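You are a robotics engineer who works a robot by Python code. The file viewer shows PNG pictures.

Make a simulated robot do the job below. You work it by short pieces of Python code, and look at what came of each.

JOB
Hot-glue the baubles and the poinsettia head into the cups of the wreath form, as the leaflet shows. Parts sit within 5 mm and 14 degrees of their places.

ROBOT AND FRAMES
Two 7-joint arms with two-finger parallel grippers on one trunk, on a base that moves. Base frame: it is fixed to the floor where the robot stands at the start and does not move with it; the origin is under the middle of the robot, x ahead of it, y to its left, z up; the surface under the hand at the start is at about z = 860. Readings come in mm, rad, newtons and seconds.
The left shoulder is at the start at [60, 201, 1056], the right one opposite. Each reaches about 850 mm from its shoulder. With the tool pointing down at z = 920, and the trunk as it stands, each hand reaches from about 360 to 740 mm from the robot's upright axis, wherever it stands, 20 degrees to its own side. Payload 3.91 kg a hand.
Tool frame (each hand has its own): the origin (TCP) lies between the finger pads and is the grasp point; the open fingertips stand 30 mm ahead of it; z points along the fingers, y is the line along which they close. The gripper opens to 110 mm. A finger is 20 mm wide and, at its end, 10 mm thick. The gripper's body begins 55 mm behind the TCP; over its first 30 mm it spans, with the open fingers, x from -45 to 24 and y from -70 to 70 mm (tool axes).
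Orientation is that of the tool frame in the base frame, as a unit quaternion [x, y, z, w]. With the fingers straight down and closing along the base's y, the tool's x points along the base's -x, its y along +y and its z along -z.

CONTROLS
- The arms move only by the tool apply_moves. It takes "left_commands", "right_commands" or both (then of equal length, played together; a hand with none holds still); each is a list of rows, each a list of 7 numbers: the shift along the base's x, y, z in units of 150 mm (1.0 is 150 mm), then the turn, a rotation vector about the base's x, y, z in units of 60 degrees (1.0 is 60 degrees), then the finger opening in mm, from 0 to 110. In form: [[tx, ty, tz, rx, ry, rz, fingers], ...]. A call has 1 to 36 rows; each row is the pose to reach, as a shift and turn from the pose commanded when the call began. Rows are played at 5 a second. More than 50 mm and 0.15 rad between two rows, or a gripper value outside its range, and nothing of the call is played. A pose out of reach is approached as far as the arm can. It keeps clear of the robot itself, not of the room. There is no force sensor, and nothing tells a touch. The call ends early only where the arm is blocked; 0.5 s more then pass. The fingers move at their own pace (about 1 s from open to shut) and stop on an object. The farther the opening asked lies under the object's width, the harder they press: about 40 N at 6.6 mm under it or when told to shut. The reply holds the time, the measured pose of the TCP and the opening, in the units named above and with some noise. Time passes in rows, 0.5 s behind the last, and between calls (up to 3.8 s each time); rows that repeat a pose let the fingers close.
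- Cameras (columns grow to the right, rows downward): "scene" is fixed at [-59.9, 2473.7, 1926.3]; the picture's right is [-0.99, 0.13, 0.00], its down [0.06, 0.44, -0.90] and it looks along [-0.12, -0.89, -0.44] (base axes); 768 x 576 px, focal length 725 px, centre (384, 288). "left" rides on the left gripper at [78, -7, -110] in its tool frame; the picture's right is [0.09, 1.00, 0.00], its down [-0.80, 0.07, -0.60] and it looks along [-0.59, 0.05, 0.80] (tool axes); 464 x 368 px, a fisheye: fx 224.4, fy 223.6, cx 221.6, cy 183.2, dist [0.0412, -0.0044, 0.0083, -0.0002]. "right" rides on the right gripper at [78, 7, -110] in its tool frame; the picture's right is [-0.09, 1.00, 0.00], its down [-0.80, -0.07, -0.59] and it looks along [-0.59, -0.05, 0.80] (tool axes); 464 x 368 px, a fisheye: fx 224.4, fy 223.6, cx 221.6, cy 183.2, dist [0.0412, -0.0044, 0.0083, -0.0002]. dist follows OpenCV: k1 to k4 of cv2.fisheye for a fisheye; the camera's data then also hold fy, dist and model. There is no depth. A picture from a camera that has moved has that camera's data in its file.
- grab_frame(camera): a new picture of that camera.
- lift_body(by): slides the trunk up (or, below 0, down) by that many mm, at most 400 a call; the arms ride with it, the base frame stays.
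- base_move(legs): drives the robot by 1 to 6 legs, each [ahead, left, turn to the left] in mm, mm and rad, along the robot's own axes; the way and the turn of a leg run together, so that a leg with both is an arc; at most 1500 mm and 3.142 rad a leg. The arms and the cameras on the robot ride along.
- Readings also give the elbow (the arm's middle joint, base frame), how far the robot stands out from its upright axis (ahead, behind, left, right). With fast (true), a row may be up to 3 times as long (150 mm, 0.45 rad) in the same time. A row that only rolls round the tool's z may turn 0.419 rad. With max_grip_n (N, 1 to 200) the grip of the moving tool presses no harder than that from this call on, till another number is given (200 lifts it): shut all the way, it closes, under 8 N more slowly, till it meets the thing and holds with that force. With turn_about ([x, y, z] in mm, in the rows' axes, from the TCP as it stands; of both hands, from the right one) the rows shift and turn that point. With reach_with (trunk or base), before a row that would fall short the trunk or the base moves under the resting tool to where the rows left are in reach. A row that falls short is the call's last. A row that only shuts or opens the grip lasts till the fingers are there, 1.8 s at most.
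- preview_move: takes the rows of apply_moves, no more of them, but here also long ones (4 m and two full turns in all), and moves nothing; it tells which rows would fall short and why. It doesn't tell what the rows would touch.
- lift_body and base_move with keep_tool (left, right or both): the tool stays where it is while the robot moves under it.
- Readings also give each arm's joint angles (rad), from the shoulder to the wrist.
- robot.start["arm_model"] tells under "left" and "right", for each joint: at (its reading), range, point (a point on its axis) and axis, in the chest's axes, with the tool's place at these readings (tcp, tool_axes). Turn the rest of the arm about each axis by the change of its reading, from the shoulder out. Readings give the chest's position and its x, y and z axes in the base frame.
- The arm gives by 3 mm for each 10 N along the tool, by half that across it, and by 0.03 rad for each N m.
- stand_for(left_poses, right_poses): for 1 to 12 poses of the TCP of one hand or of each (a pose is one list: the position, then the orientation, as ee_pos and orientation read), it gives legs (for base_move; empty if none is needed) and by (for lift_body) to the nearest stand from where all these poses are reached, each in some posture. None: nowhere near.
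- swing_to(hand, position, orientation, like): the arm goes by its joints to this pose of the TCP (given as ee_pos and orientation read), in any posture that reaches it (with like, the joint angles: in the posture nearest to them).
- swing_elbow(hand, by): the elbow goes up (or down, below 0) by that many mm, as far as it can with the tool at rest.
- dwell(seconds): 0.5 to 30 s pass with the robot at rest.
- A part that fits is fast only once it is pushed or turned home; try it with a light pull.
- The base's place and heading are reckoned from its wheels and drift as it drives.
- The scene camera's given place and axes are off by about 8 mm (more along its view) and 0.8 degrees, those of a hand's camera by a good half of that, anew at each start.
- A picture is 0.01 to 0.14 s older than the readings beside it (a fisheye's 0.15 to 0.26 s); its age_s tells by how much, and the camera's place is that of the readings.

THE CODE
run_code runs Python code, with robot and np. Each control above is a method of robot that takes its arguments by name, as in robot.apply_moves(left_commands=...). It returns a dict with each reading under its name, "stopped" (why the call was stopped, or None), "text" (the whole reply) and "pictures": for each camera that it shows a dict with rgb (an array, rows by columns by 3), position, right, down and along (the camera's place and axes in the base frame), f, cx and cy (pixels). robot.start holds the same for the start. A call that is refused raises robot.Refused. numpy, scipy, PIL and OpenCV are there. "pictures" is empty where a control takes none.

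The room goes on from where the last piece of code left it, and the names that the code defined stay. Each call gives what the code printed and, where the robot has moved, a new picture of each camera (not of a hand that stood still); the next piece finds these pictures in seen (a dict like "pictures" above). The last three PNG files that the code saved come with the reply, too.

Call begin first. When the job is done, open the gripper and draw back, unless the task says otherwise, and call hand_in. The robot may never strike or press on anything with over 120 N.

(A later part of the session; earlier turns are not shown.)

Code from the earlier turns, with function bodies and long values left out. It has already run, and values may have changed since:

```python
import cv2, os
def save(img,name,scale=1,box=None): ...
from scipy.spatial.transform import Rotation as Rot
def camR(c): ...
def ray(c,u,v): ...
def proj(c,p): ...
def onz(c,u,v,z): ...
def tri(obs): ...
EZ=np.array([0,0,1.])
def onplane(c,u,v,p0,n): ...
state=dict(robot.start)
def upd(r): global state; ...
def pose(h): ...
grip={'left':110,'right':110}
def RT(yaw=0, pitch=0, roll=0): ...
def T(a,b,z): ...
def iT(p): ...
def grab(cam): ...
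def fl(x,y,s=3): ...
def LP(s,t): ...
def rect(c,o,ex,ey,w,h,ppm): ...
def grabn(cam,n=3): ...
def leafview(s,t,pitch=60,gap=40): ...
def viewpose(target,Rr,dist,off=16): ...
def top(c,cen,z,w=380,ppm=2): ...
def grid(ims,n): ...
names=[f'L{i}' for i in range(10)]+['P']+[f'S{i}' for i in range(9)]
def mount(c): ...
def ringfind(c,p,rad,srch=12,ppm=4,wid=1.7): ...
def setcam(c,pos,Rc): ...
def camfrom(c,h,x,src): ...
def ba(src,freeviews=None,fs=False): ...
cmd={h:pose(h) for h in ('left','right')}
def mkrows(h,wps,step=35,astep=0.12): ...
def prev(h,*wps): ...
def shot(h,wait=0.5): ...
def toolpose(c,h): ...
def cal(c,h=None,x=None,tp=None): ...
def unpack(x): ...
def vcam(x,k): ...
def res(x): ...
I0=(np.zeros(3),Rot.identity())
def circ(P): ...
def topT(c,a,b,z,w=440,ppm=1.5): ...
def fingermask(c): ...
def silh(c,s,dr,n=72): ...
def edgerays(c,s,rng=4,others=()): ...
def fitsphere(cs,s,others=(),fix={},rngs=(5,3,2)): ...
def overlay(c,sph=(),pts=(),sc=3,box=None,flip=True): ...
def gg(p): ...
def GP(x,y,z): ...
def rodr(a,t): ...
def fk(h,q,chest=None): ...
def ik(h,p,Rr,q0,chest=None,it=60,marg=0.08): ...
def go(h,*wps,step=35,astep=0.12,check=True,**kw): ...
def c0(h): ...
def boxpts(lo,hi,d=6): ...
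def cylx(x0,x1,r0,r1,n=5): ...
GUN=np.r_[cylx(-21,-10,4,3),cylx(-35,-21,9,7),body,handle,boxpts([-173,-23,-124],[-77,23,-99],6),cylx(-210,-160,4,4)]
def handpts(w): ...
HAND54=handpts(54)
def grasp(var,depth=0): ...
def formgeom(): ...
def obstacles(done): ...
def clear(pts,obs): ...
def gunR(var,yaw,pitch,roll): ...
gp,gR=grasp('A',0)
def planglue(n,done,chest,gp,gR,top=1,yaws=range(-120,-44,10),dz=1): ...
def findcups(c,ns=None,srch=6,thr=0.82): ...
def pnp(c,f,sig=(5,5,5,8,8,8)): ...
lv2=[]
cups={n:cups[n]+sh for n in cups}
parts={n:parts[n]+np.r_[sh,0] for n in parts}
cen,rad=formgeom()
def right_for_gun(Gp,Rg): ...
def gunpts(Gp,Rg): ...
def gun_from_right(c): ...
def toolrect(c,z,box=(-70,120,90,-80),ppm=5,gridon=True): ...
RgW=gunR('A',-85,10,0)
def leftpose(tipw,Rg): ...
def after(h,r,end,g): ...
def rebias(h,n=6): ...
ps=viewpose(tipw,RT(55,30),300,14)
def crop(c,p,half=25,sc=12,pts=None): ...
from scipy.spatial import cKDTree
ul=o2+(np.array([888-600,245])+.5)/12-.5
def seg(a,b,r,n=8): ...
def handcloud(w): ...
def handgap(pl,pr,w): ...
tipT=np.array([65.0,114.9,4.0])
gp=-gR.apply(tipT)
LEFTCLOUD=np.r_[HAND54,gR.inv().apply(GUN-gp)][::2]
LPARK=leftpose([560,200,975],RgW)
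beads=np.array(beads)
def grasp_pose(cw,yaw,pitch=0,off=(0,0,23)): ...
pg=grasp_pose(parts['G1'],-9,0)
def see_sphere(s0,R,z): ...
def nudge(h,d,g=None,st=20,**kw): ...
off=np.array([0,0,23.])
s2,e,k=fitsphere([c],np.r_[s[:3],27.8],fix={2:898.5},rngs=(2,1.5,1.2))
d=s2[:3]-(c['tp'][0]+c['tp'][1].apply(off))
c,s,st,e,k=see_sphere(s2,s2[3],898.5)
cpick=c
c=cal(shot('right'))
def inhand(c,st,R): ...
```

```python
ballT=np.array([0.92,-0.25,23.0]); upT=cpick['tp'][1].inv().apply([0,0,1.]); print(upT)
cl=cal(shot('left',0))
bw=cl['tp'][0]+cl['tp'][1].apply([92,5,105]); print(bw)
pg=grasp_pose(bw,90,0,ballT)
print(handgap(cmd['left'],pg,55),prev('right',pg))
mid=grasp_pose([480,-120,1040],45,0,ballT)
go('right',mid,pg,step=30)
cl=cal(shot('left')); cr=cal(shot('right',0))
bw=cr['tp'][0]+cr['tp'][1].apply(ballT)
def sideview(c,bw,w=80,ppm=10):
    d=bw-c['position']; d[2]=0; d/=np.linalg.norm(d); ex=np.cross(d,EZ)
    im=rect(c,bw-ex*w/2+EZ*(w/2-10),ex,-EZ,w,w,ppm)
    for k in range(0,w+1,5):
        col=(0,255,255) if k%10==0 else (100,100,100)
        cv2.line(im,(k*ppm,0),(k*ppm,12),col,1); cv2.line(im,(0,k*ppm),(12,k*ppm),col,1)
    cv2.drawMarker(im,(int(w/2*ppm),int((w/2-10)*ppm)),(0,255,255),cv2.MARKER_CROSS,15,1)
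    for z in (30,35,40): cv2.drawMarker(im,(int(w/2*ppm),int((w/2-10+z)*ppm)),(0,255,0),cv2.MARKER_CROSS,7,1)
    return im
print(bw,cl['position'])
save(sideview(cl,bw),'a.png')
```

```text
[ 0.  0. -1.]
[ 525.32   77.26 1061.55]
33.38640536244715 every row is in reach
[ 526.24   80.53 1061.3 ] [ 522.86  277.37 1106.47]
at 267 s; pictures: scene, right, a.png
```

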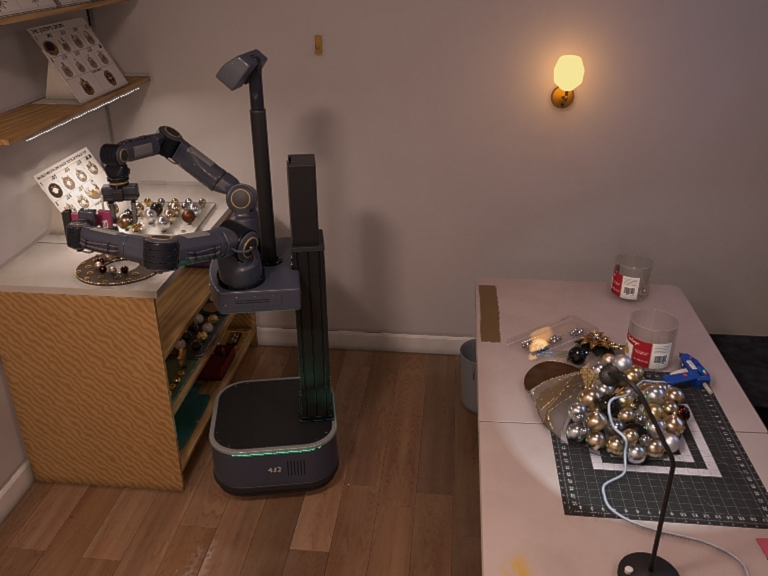

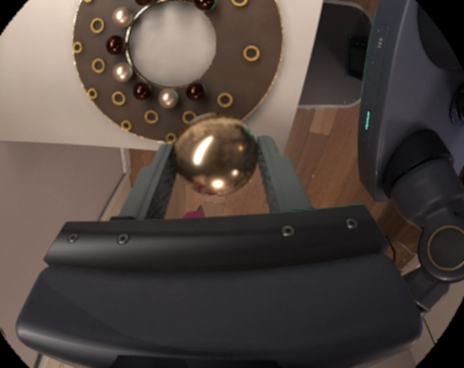

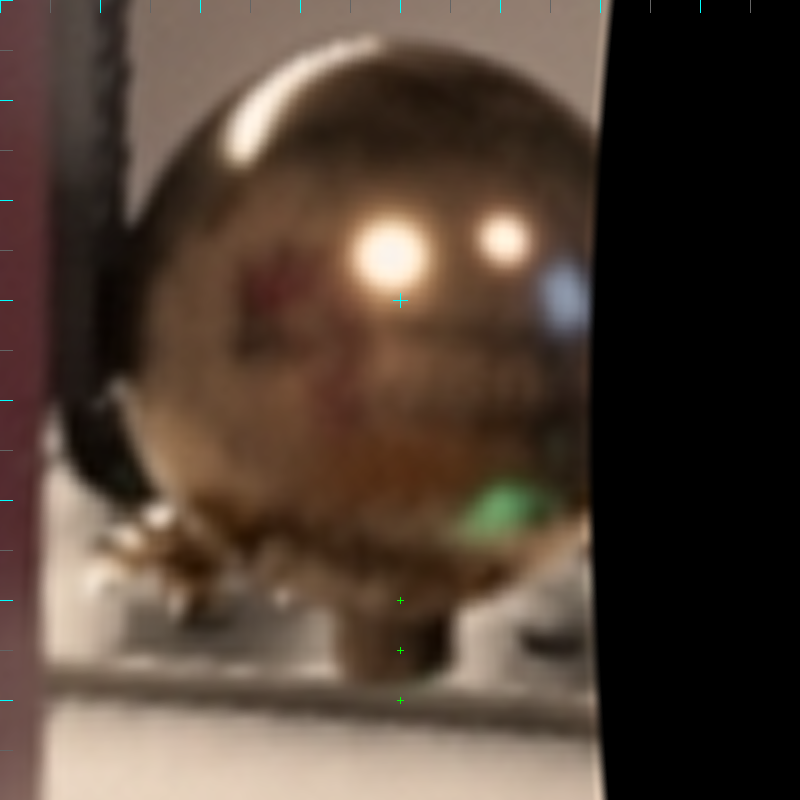

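```python
def rowposes(h,rows):
    p0,R0=cmd[h]; return [(p0+np.array(r[:3])*150,Rot.from_rotvec(np.array(r[3:6])*np.pi/3)*R0) for r in rows]
def go2(lw,rw,ldelay=0,rdelay=0,step=40,astep=0.13,mingap=25,dry=False,check=True):
    lr,lg,le=mkrows('left',lw,step,astep) if lw else ([],grip['left'],cmd['left'])
    rr,rg,re=mkrows('right',rw,step,astep) if rw else ([],grip['right'],cmd['right'])
    z=lambda h:[0.]*6+[float(grip[h])]
    lr=[z('left')]*max(ldelay,0 if lr else 1)+lr; rr=[z('right')]*max(rdelay,0 if rr else 1)+rr
    n=max(len(lr),len(rr)); lr+=[lr[-1]]*(n-len(lr)); rr+=[rr[-1]]*(n-len(rr))
    w=max(state['right_grip_width'],rg)
    gaps=[handgap(a,b,w) for a,b in zip(rowposes('left',lr),rowposes('right',rr))]
    if dry: return n,np.round(gaps)
    if min(gaps)<mingap: raise RuntimeError('hands too close %s'%np.round(gaps))
    kw={}
    if lw: kw['left_commands']=lr
    if rw: kw['right_commands']=rr
    if check:
        t=robot.preview_move(**kw)['text']
        if 'every row is in reach' not in t: raise RuntimeError('preview: '+t)
    r=upd(robot.apply_moves(**kw))
    if lw: after('left',r,le,lg)
    if rw: after('right',r,re,rg)
    if r.get('stopped'): raise RuntimeError(r['text'])
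    return r
done=[]
def obstacles(done):
    o=[np.r_[cen+rad[f'S{i}']*74+[0,0,8.3],13.6] for i in range(9)]
    for n in done: o.append(np.r_[cups[n]+[0,0,18.5],15.3] if n[0]=='S' else np.r_[cups[n]+[0,0,30.5],27.7] if n[0]=='L' else np.r_[cups[n]+[0,0,15],42])
    return np.array(o)
def locate(h,wait=0.0,skip=(),sig=(1.0,1.0,0.7,1.5,1.5,1.5),srch=5):
    c=cal(shot(h,wait)); ns=[n for n in names if n not in done and n not in skip]
    uv=proj(c,np.array([cups[n] for n in ns])); ns=[n for n,u in zip(ns,uv) if 4<u[0]<460 and 4<u[1]<(364 if h=='left' else 222)]
    f=findcups(c,ns,srch,0.8) if ns else {}
    if not f: c['n']=0; return c
    c2,x,e=pnp(c,f,sig); c2['n']=len(f); c2['x']=x; c2['e']=e; c2['f_']=f; c2['raw']=c['tp']
    return c2
def ballerr(c,n,H):
    p,Rr=c['tp']; return p+Rr.apply(ballT)-(cups[n]+[0,0,H])
n='L0'
go2([leftpose([540,330,975],RgW)],[grasp_pose(cups[n]+[0,0,110],37,0,ballT)])
pg=grasp_pose(cups[n]+[0,0,30+11],37,0,ballT)
go2(None,[(pg[0]+[0,0,15],pg[1]),(pg[0],pg[1],None,8)])
for i in range(4):
    t0=state['time_s']; c=locate('right',0 if i else 0); e=ballerr(c,n,41); print(c['n'],c['x'],round(c['e'],3),'err',e)
    c=locate('right',0.5); e=ballerr(c,n,41); print('   later',e,state['time_s']-t0)
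    if i<3: nudge('right',-e*0.8,check=False)
save(overlay(c,[np.r_[c['tp'][0]+c['tp'][1].apply(ballT),27.5]],list(cups.values())),'a.png')
```

```text
5 [ 0.57 -0.7   3.29 -2.1  -0.09  0.14] 0.057 err [-0.68  0.68  3.33]
   later [-0.72  0.6  -0.23] 0.5
7 [-0.39 -0.48 -0.73 -0.06 -0.06  0.83] 0.104 err [-0.12  0.63 -0.57]
   later [ 0.05  0.65 -0.54] 0.5
7 [ 0.23  0.75 -1.46  0.43  0.    1.4 ] 0.099 err [ 0.07  0.65 -0.51]
   later [-0.19 -0.27  0.58] 0.5
6 [-0.48  0.3   1.36 -1.25  0.33  1.59] 0.103 err [-0.16 -0.3   0.33]
   later [ 0.69 -0.36 -0.38] 0.5
at 274 s; pictures: scene, right, left, a.png
```

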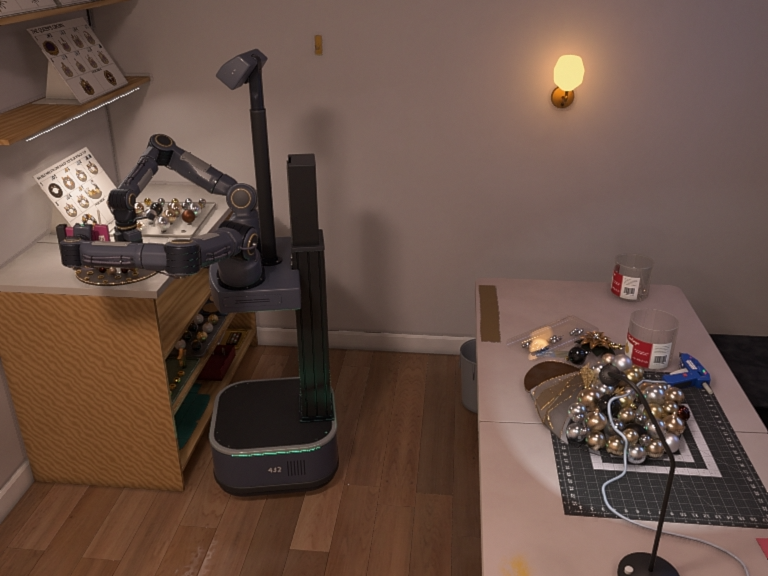

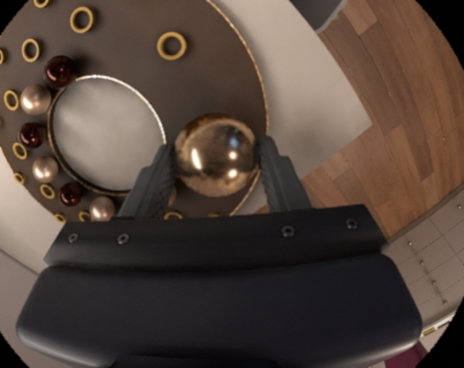

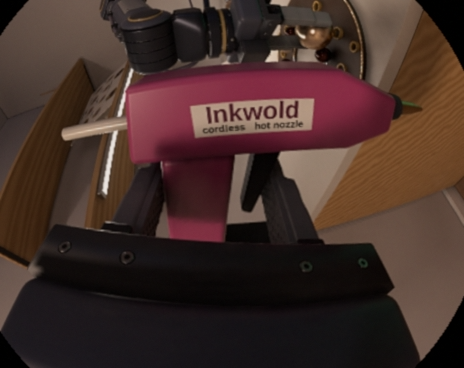

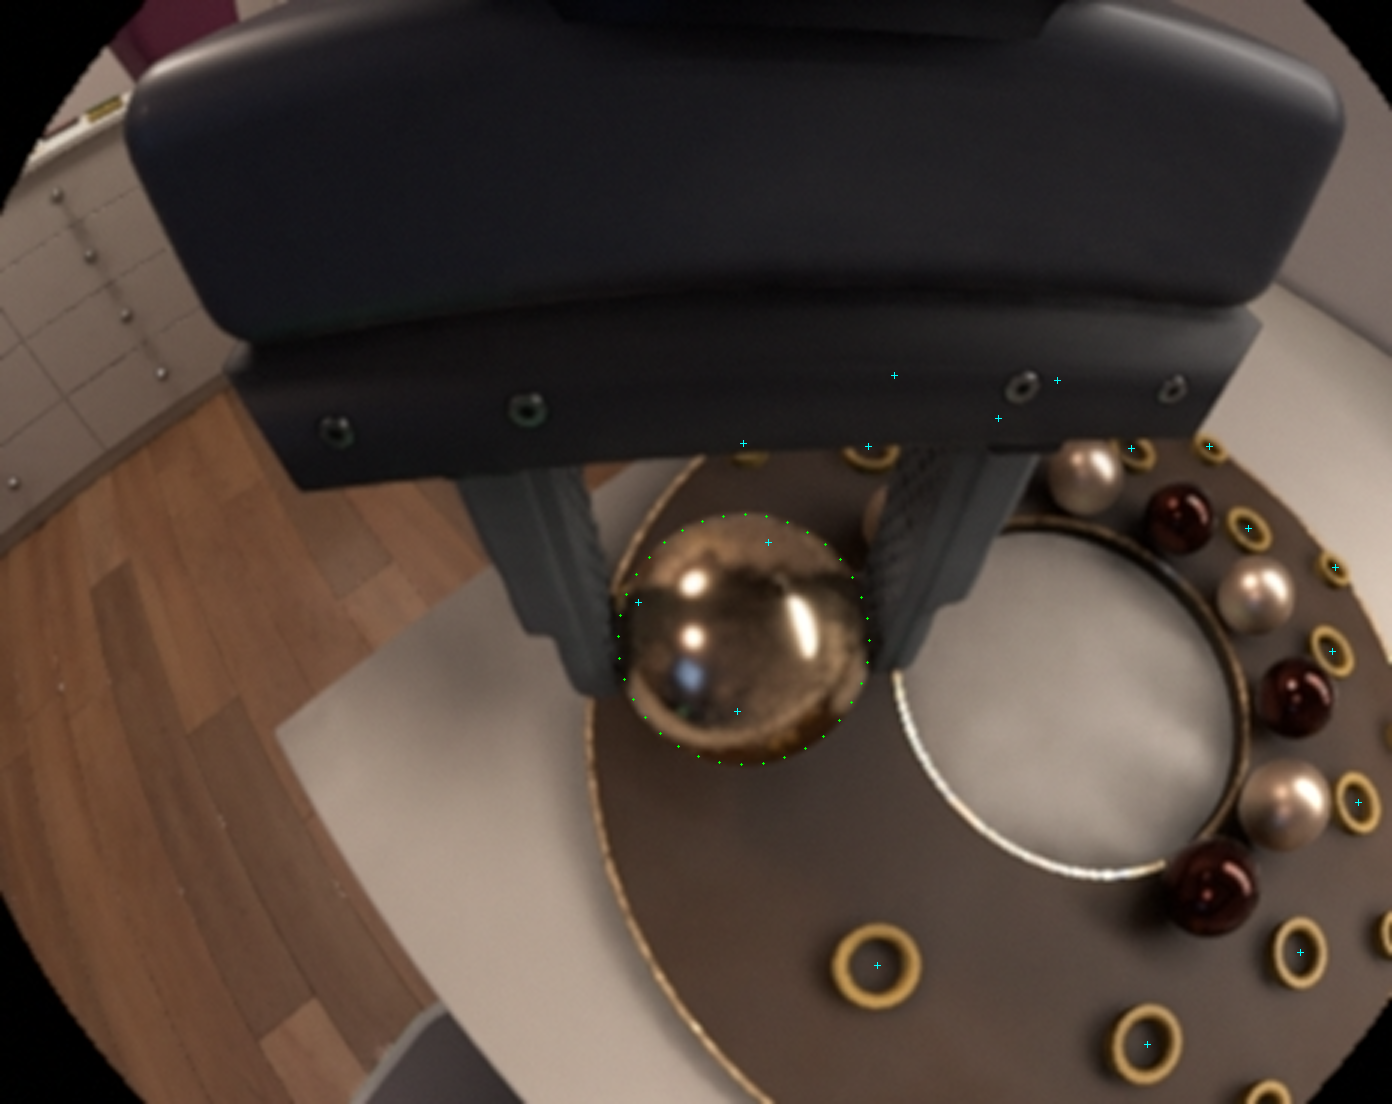

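```python
hoverR=cmd['right']
RW=viewpose(cups[n],RT(65,35),350,2); print(RW[0])
lw=[leftpose(cups[n]+[10,100,90],RgW),leftpose(cups[n]+[0,0,60],RgW),leftpose(cups[n]+[0,0,12],RgW)+(None,16)]
rw=[(hoverR[0]+[0,0,60],hoverR[1]),RW]
print(go2(lw,rw,ldelay=4,dry=True))
go2(lw,rw,ldelay=4)
def tiperr(c,n,H): return c['tp'][0]+c['tp'][1].apply(tipT)-(cups[n]+[0,0,H])
c=locate('left',0.5); e=tiperr(c,n,12); print(c['n'],c['x'],c['e'],e)
nudge('left',-e+[0,0,-10.5],st=6)
cl=locate('left',0.5); e=tiperr(cl,n,1.5); print(cl['n'],cl['x'],cl['e'],e,state['left_grip_width'])
cr=locate('right',0)
tw=cups[n]+[0,0,1.5]+e
save(np.hstack([crop(cl,tw,30,10,[tw,cups[n]])[0],crop(cr,tw,30,10,[tw,cups[n]])[0]]),'a.png')
```

```text
[ 483.24   18.81 1107.06]
(14, array([103., 102., 127., 154., 144., 141., 128., 108.,  75.,  47.,  20.,  26.,  27.,  24.]))
Traceback (most recent call last):
  File "code50", line 7, in <module>
    go2(lw,rw,ldelay=4)
    ~~~^^^^^^^^^^^^^^^^
  File "code49", line 13, in go2
    if min(gaps)<mingap: raise RuntimeError('hands too close %s'%np.round(gaps))
                         ^^^^^^^^^^^^^^^^^^^^^^^^^^^^^^^^^^^^^^^^^^^^^^^^^^^^^^^
RuntimeError: hands too close [103. 102. 127. 154. 144. 141. 128. 108.  75.  47.  20.  26.  27.  24.]
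at 274 s; pictures: none, as the robot has not moved
```

```python
RW=viewpose(cups[n],RT(70,50),400,3); print(RW[0])
rw=[(hoverR[0]+[0,0,60],hoverR[1]),RW]
print(go2(lw,rw,ldelay=4,dry=True))
go2(lw,rw,ldelay=4)
def tiperr(c,n,H): return c['tp'][0]+c['tp'][1].apply(tipT)-(cups[n]+[0,0,H])
c=locate('left',0.5); e=tiperr(c,n,12); print(c['n'],c['x'],c['e'],e)
nudge('left',-e+[0,0,-10.5],st=6)
cl=locate('left',0.5); e=tiperr(cl,n,1.5); print(cl['n'],cl['x'],cl['e'],e,state['left_grip_width'])
cr=locate('right',0)
tw=cups[n]+[0,0,1.5]+e
save(np.hstack([crop(cl,tw,30,10,[tw,cups[n]])[0],crop(cr,tw,30,10,[tw,cups[n]])[0]]),'a.png')
```

```text
[ 455.3   -79.27 1102.68]
(14, array([103., 102., 137., 173., 172., 175., 175., 163., 152., 141., 110., 112., 116., 119.]))
6 [ 1.05 -0.34  0.36 -2.4   1.57  1.96] 0.08103679911206771 [ 0.34 -1.2   1.7 ]
5 [ 0.99 -0.53  0.   -1.14  0.73  1.53] 0.07456076871257589 [ 0.57 -0.41 -0.47] 55.6
at 280 s; pictures: scene, right, left, a.png
```

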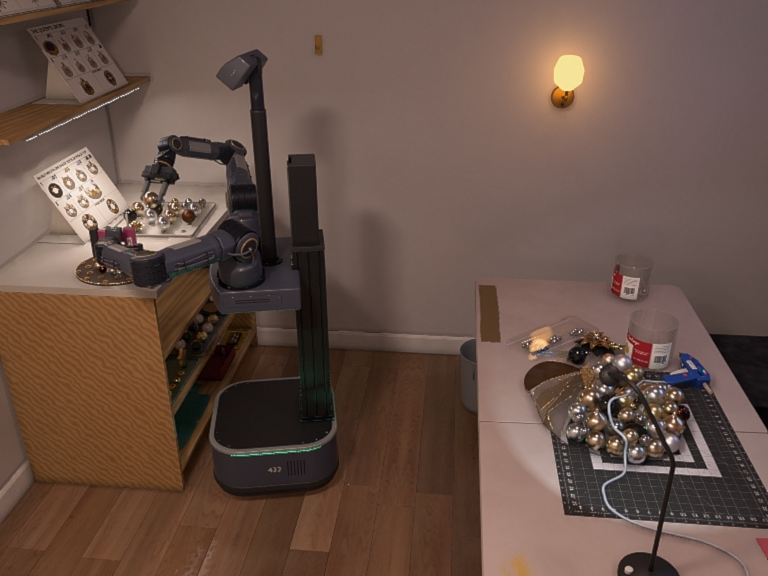

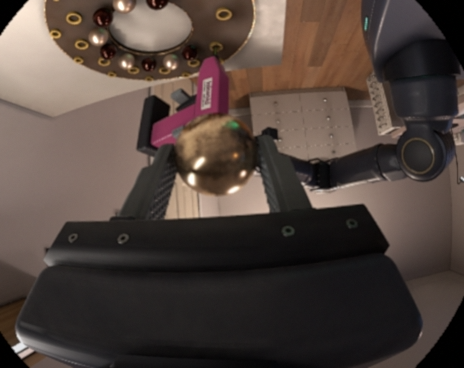

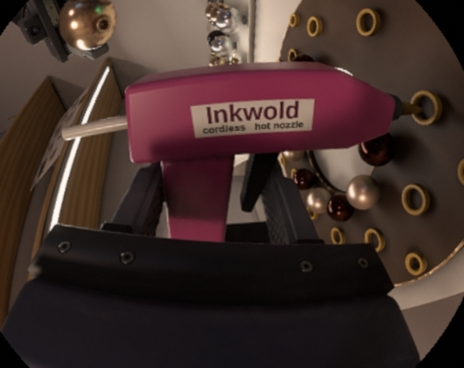

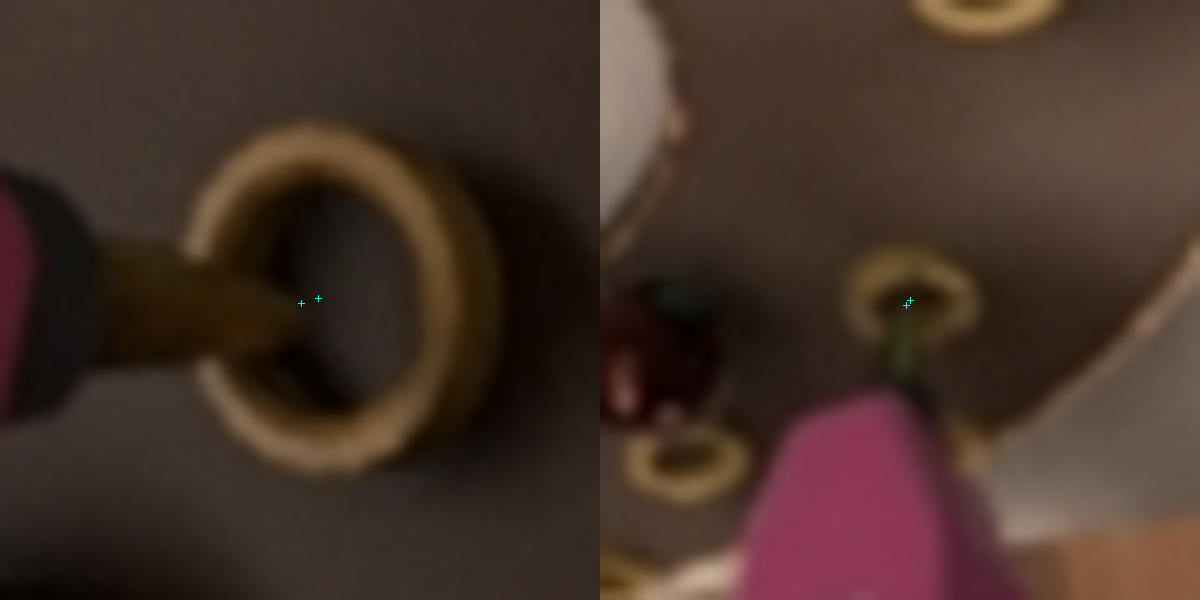

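```python
RWAIT=(hoverR[0]+[-30,-175,70],hoverR[1])
go2([(cmd['left'][0]+[0,0,2],None)],[RWAIT])
c0_=shot('left'); t0=state['time_s']; log=[]
r=go('left',(None,None,0),(None,None,0),max_grip_n=40,check=False); log.append((state['time_s']-t0,state['left_grip_width'])); c1=shot('left',0)
r=go('left',(None,None,0),(None,None,0),max_grip_n=8,check=False); log.append((state['time_s']-t0,state['left_grip_width'])); c2=shot('left',0)
go('left',(cmd['left'][0]+[0,0,12],None),(None,None),check=False); log.append((state['time_s']-t0,state['left_grip_width'])); c3=shot('left',0)
tdab=t0; print(log)
save(grid([cv2.resize(x['rgb'][70:150,384:464],None,fx=6,fy=6,interpolation=cv2.INTER_CUBIC) for x in (c0_,c1,c2,c3)],2),'a.png')
save(grid([x['rgb'][40:240,40:464] for x in (c0_,c1,c2,c3)],2),'b.png',1.6)
```

```text
[(0.9000000000000341, 51.9), (1.900000000000034, 54.8), (2.6000000000000227, 54.8)]
at 285 s; pictures: scene, right, left, a.png, b.png
```

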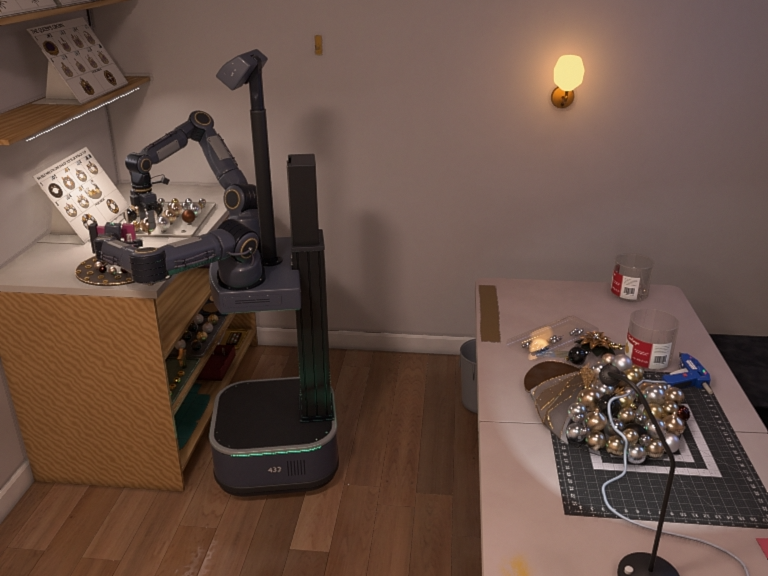

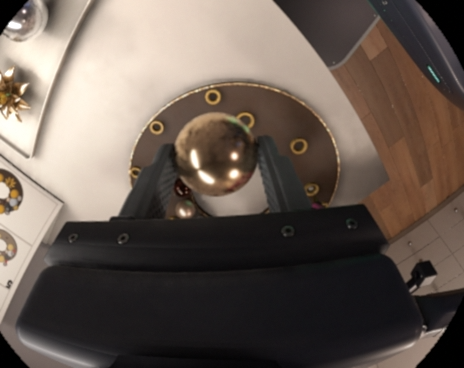

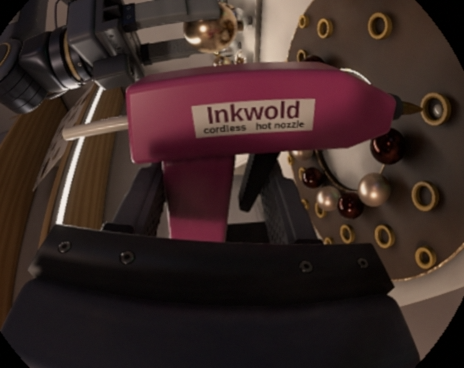

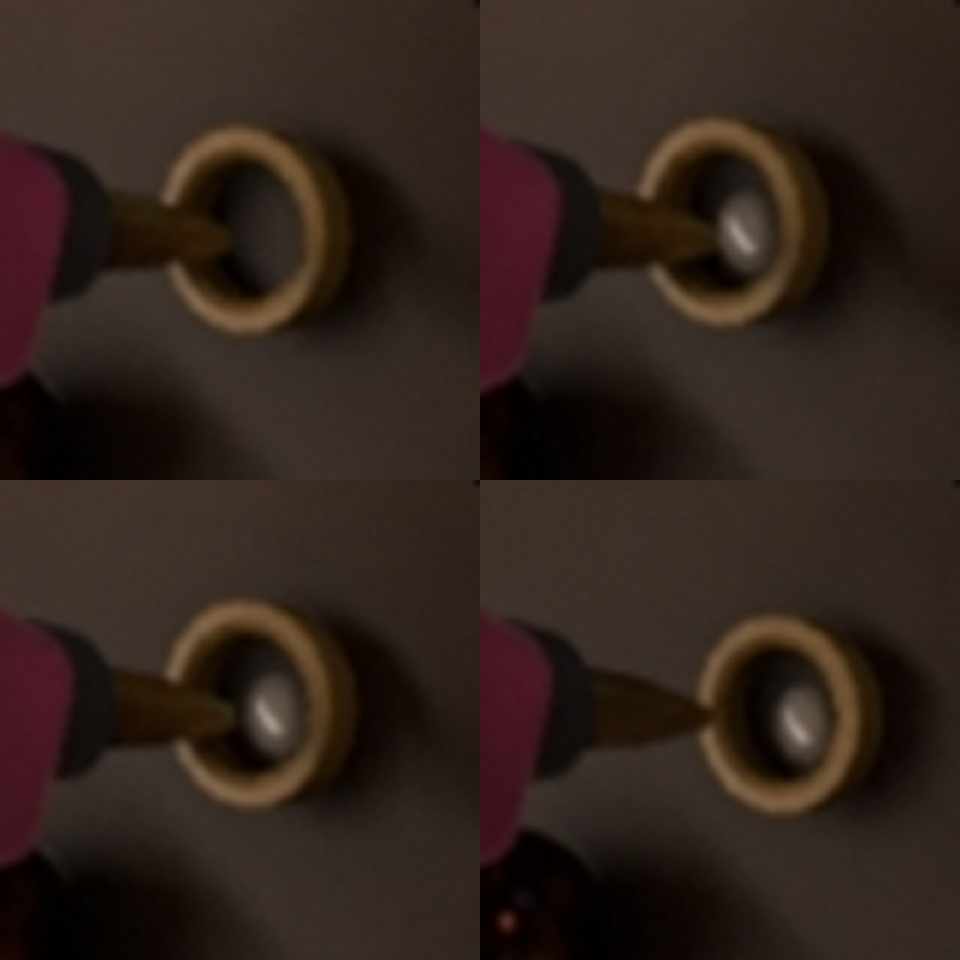

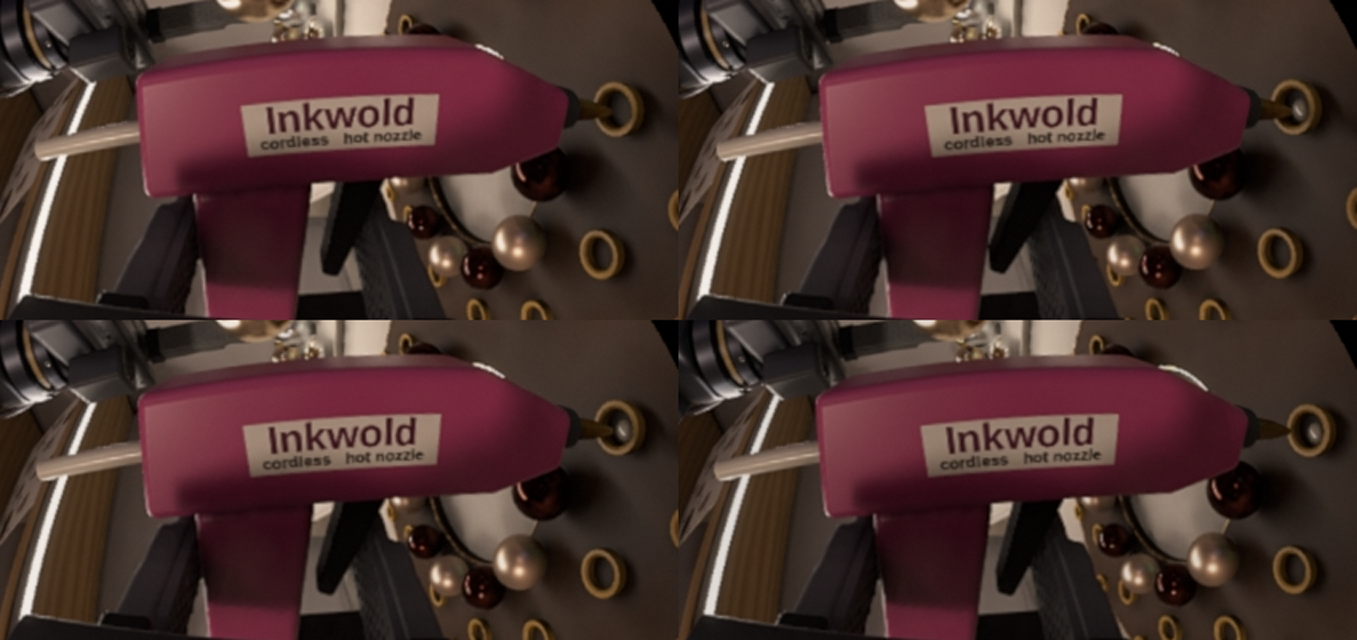

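```python
print('since dab',state['time_s']-tdab)
go2([leftpose(cups[n]+[0,10,65],RgW),leftpose(cups[n]+[20,236,100],RgW)],[(hoverR[0]+[0,0,25],hoverR[1]),(hoverR[0],hoverR[1],None,13),(None,None)],rdelay=2,step=45,check=False)
c=locate('right',0); e=ballerr(c,n,41); print(c['n'],e,state['time_s']-tdab)
if abs(e[2])>1.5: c=locate('right',0.5); e=ballerr(c,n,41); print(c['n'],e,state['time_s']-tdab)
assert np.linalg.norm(e)<4
p=cmd['right'][0]-e
go('right',(p+[0,0,-3],None),(p+[0,0,-12.5],None,None,5),(None,None),check=False)
c=locate('right',0.5); print(c['n'],ballerr(c,n,30),inhand(c,ballT,27.65),'since dab',state['time_s']-tdab)
cseat=c; cl=shot('left',0)
save(overlay(c,[np.r_[cups[n]+[0,0,30],27.5]],list(cups.values())),'a.png')
```

```text
since dab 2.6000000000000227
7 [0.31 0.87 0.39] 5.699999999999989
5 [ 0.82 -0.73 -0.29] (array([ 0.86, -0.27, 23.  ]), np.float64(0.11200953821493087), 48) since dab 7.100000000000023
at 289 s; pictures: scene, right, left, a.png
```

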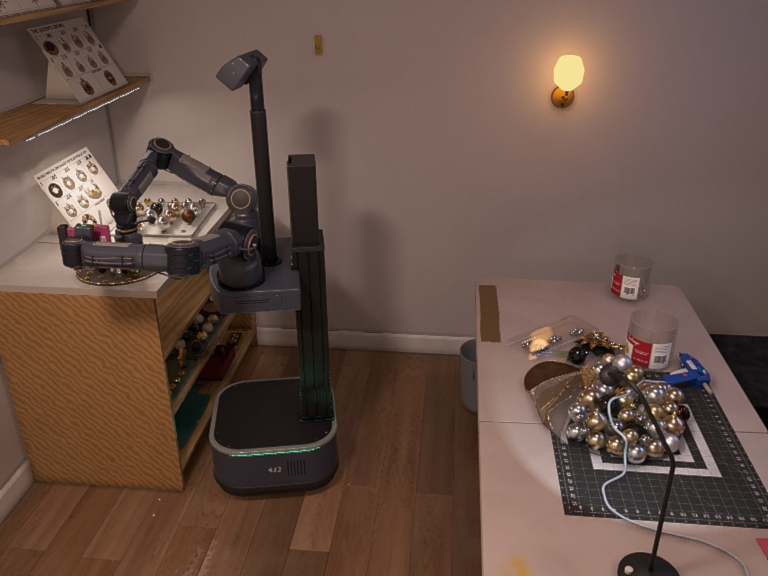

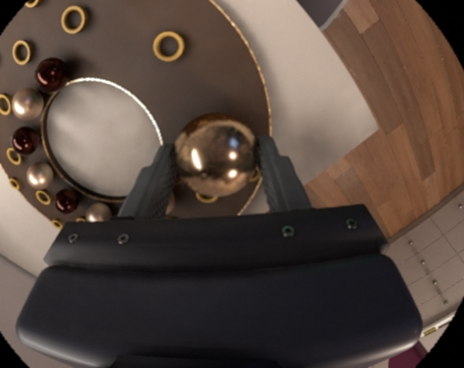

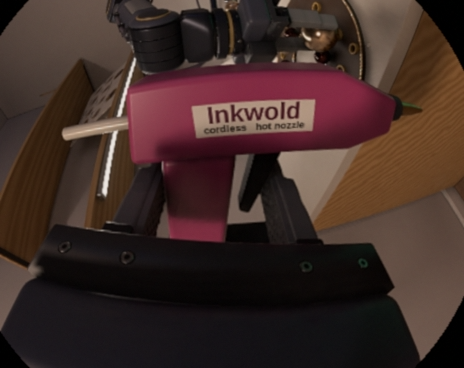

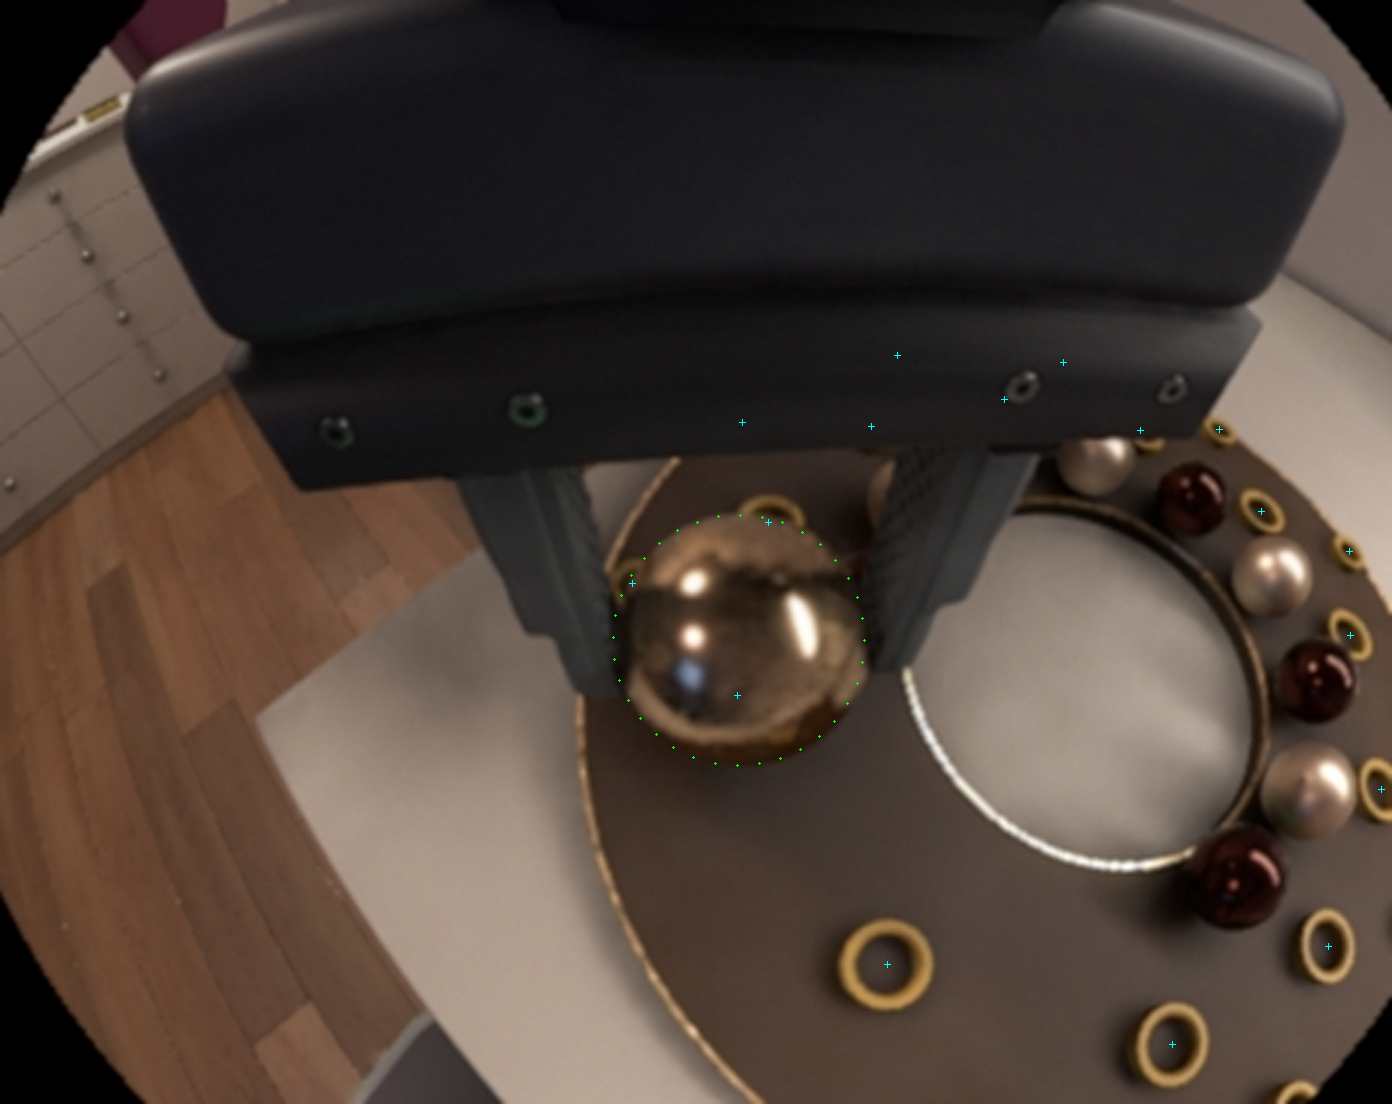

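```python
def rep(tag):
    c=locate('right',0.5); print(tag,c['n'],'vs form',ballerr(c,n,30),'raw z',round(c['raw'][0][2]-cmd['right'][0][2],2),'cmd z',round(cmd['right'][0][2],2),'inhand',inhand(c,ballT,27.65)[0],'rot',c['x'][3:],round(state['time_s']-tdab,1)); return c
nudge('right',[0,0,-1.5],check=False); rep('press')
upd(robot.dwell(seconds=20)); ca=rep('held')
nudge('right',[0,0,2.7],check=False); rep('neutral')
nudge('right',[0,0,1.5],check=False); rep('pull1.5')
nudge('right',[0,0,1.5],check=False); cb=rep('pull3')
nudge('right',[0,0,-3.2],check=False); rep('back')
```

```text
press 5 vs form [ 0.82 -0.72 -0.35] raw z 3.61 cmd z 922.66 inhand [ 0.85 -0.31 23.  ] rot [-0.12 -0.83 -0.69] 8.0
held 5 vs form [ 0.84 -0.72 -0.36] raw z 3.55 cmd z 922.66 inhand [ 0.86 -0.25 23.  ] rot [-0.13 -0.87 -0.67] 28.5
neutral 5 vs form [ 0.83 -0.7  -0.31] raw z 0.87 cmd z 925.36 inhand [ 0.81 -0.39 23.  ] rot [ 0.01 -1.14 -0.63] 29.4
pull1.5 5 vs form [ 0.8  -0.76  0.12] raw z -0.26 cmd z 926.86 inhand [ 0.82 -0.24 23.  ] rot [-0.62 -0.9  -0.49] 30.3
pull3 5 vs form [ 0.82 -0.7   0.78] raw z -0.33 cmd z 928.36 inhand [ 0.96 -0.18 23.  ] rot [-0.08 -2.78  0.3 ] 31.5
back 5 vs form [ 0.71 -0.79 -0.11] raw z 0.69 cmd z 925.16 inhand [ 0.92 -0.26 23.  ] rot [-0.86  0.66 -1.46] 32.5
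at 315 s; pictures: scene
```

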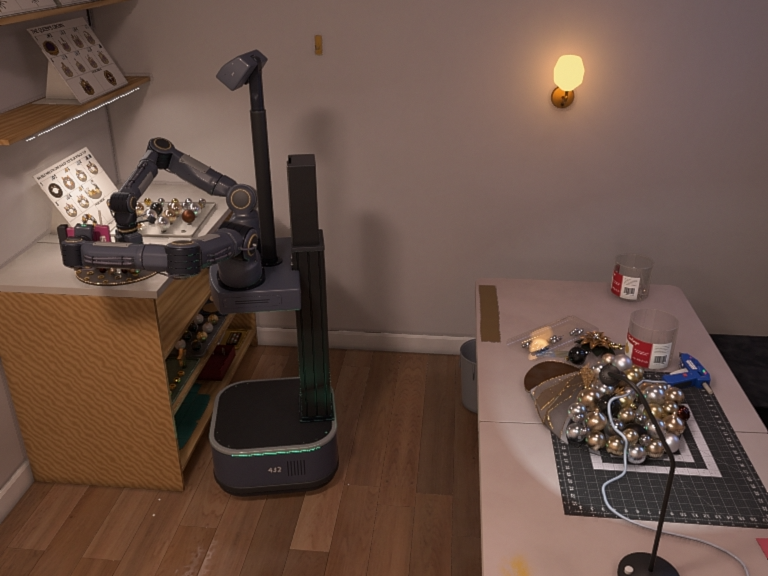

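```python
nudge('right',[0,0,1.0],check=False); ca=rep('neutral')
nudge('right',[0,0,5],check=False); cb=rep('pull5')
nudge('right',[0,0,-5.3],check=False); cc_=rep('back')
for k in ca['f_']:
    if k in cb['f_']: print(k,cb['f_'][k]-ca['f_'][k],'if form stayed',proj(cal(ca,tp=(ca['tp'][0]+[0,0,5],ca['tp'][1])),cups[k])-proj(ca,cups[k]))
g=lambda c:cv2.cvtColor(c['rgb'],cv2.COLOR_RGB2GRAY)
save(np.dstack([g(ca),g(cb),g(cb)])[:230,:400],'a.png',3)
```

```text
neutral 5 vs form [ 1.29 -0.76 -0.19] raw z -1.1 cmd z 926.16 inhand [ 0.87 -0.31 23.  ] rot [-1.1  -0.29  0.73] 33.4
pull5 6 vs form [ 1.03 -0.74  5.03] raw z -0.17 cmd z 931.16 inhand [ 0.9 -0.2 23. ] rot [-0.37  0.27  1.05] 34.6
back 5 vs form [ 0.67 -0.75 -0.22] raw z 0.4 cmd z 925.86 inhand [ 0.91 -0.3  23.  ] rot [-0.06 -0.02  1.7 ] 35.6
L5 [ 2.34 -3.  ] if form stayed [ 2.22 -2.7 ]
L8 [ 4.15 -0.98] if form stayed [ 4.09 -0.89]
L9 [3.87 0.15] if form stayed [3.75 0.09]
P [ 1.53 -0.02] if form stayed [ 1.55 -0.26]
at 318 s; pictures: scene, a.png
```

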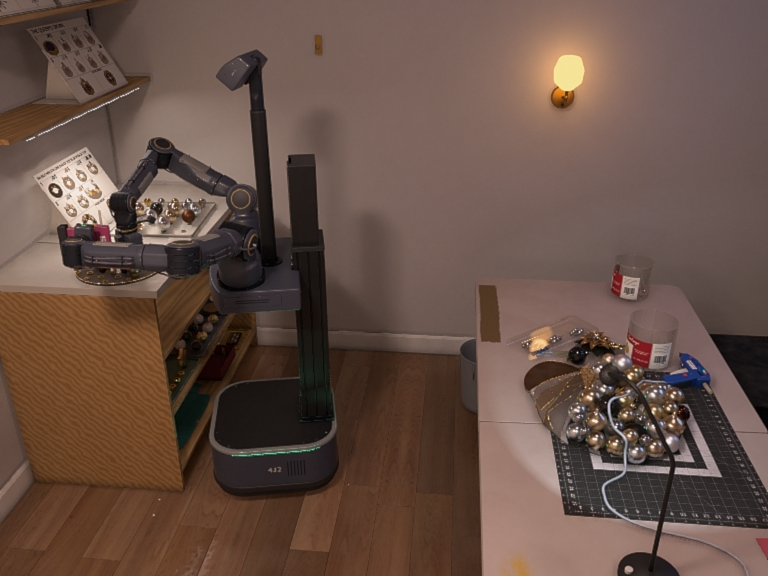

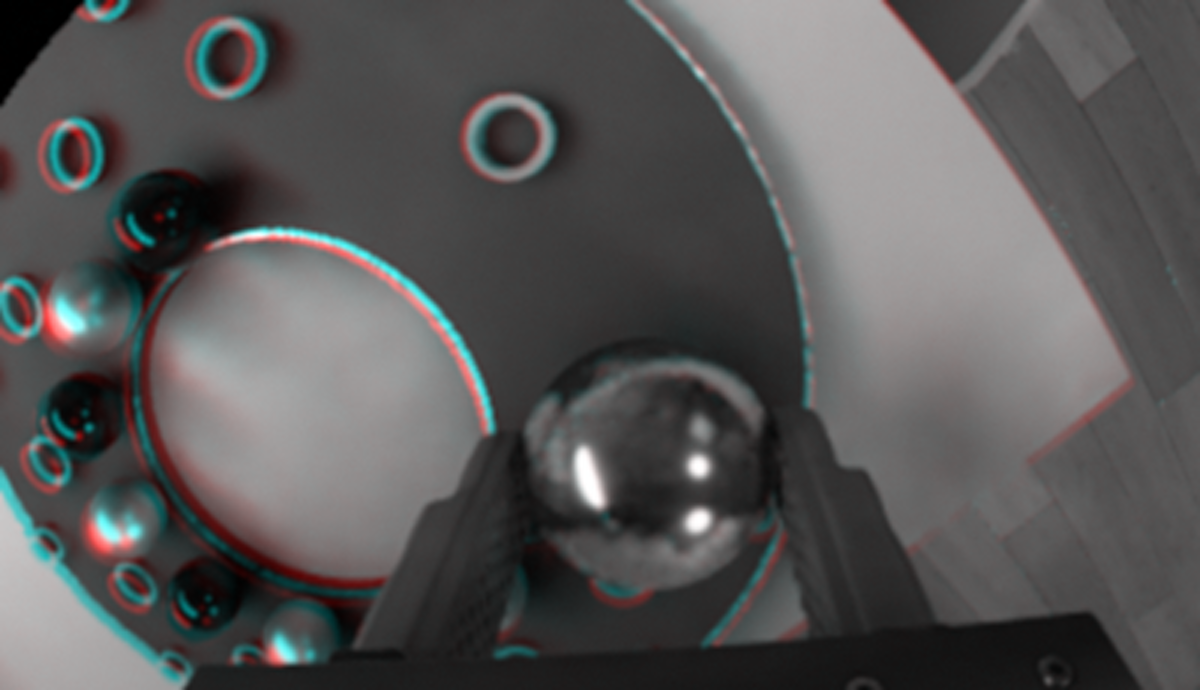

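```python
seatR=cmd['right']
go('right',(seatR[0]+[0,0,70],None,None,35),(None,None),(None,None),check=False)
cA=locate('right',0); print(state['time_s']-tdab)
cl=cal(shot('left',0))
save(np.hstack([crop(cA,cups[n],20,12,[])[0],cv2.resize(c3['rgb'][90:130,414:454],None,fx=12,fy=12,interpolation=cv2.INTER_CUBIC)]),'a.png')
```

```text
36.60000000000002
at 319 s; pictures: scene, right, a.png
```

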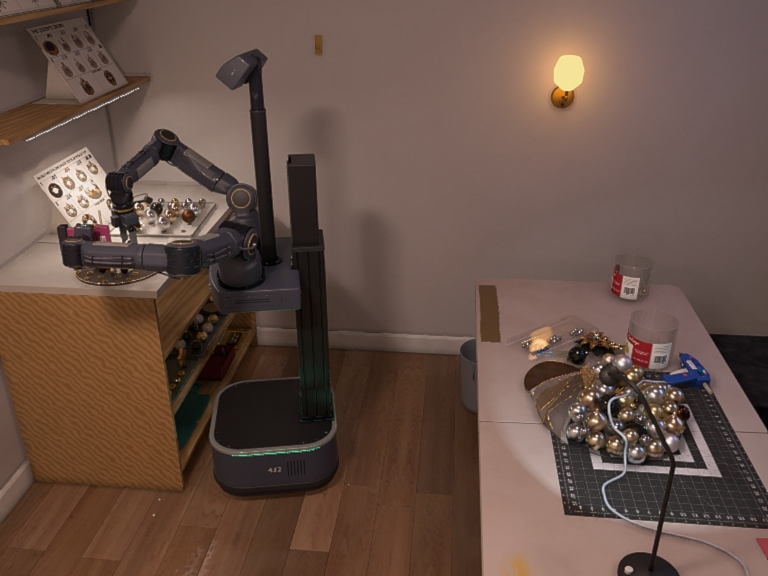

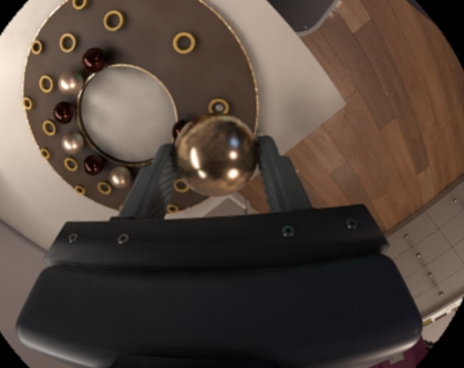

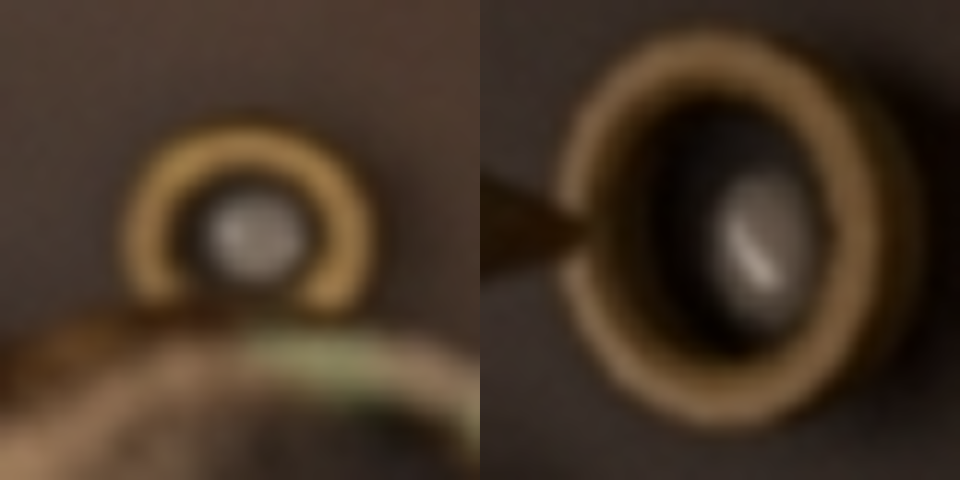

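```python
go('right',(seatR[0]+[-0.5,0.4,22],None,None,48),(seatR[0]+[-0.5,0.4,10],None,None,12),(None,None),(None,None),check=False)
c=locate('right',0); e=ballerr(c,n,40); print(e)
assert np.linalg.norm(e)<3
p=cmd['right'][0]-e*[0.7,0.7,0]-[0,0,e[2]]
go('right',(p+[0,0,-3],None),(p+[0,0,-12],None,None,5),(None,None),check=False); rep('seated')
upd(robot.dwell(seconds=2))
nudge('right',[0,0,1.5],check=False)
go('right',(None,None,64),(None,None,64),check=False); print('released',state['time_s']-tdab)
upd(robot.dwell(seconds=30)); upd(robot.dwell(seconds=30))
c=locate('right',0); s,e,k=fitsphere([c],np.r_[cups[n]+[0,0,29.7],27.65],fix={2:cups[n][2]+29.7,3:27.65},rngs=(2,1.5)); print(s[:3]-cups[n],e,ballerr(c,n,30))
```

```text
[-0.55 -0.94 -0.37]
seated 4 vs form [ 0.19  0.27 -0.48] raw z 1.16 cmd z 924.24 inhand [ 0.85 -0.26 23.  ] rot [-0.06  0.08  3.19] 39.1
released 42.400000000000034
[-0.12  0.29 29.7 ] 0.1431370649972994 [ 0.18  0.61 -0.92]
at 385 s; pictures: scene, right
```

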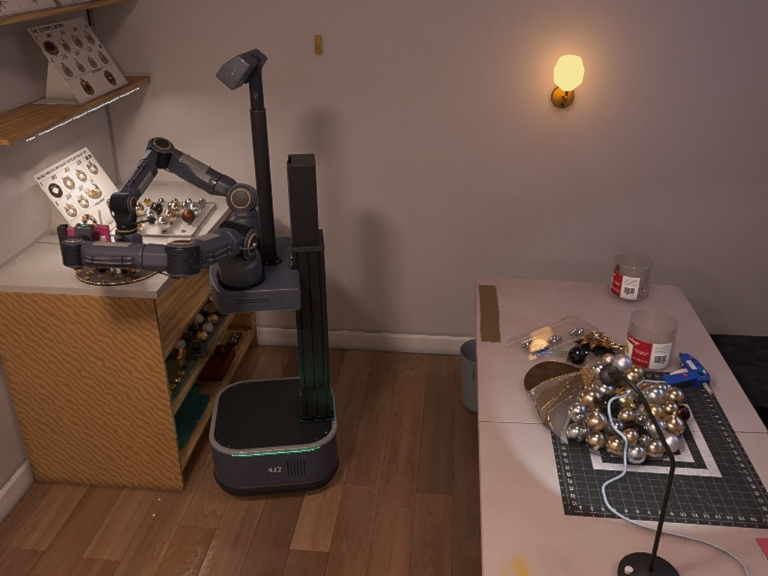

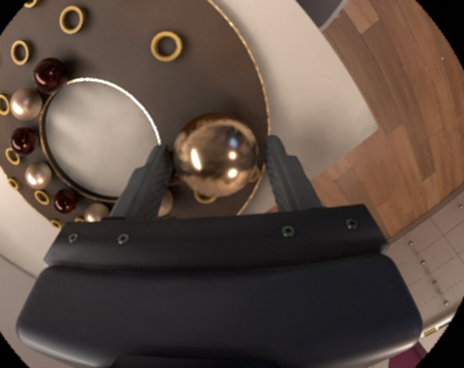

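```python
go('right',(None,None,0),(None,None,0),(None,None,0),max_grip_n=7,check=False); print(state['right_grip_width'])
ca=rep('neutral')
nudge('right',[0,0,4],check=False); cb=rep('pull4')
nudge('right',[0,0,-4],check=False); cc_=rep('back')
for k in ca['f_']:
    if k in cb['f_']: print(k,cb['f_'][k]-ca['f_'][k],'if form stayed',proj(cal(ca,tp=(ca['tp'][0]+[0,0,4],ca['tp'][1])),cups[k])-proj(ca,cups[k]))
save(np.dstack([g(ca),g(cb),g(cb)])[:230,:400],'a.png',3)
```

```text
54.9
neutral 5 vs form [ 0.23  0.73 -1.26] raw z -1.2 cmd z 925.74 inhand [ 0.21 -0.45 23.  ] rot [-0.6   0.26  1.98] 104.7
pull4 5 vs form [0.39 0.87 3.09] raw z -0.93 cmd z 929.74 inhand [ 0.53 -0.79 23.  ] rot [-0.54 -0.07  2.75] 106.0
back 4 vs form [ 0.14  0.84 -0.72] raw z -0.73 cmd z 925.74 inhand [ 0.26 -0.47 23.  ] rot [-0.5   0.75  2.4 ] 107.0
L5 [ 1.84 -2.51] if form stayed [ 1.79 -2.17]
L8 [ 3.39 -1.02] if form stayed [ 3.31 -0.74]
L9 [ 3.16 -0.27] if form stayed [3.06 0.05]
P [ 1.36 -0.58] if form stayed [ 1.31 -0.23]
S5 [ 1.91 -2.33] if form stayed [ 1.97 -1.98]
at 389 s; pictures: scene, right, a.png
```

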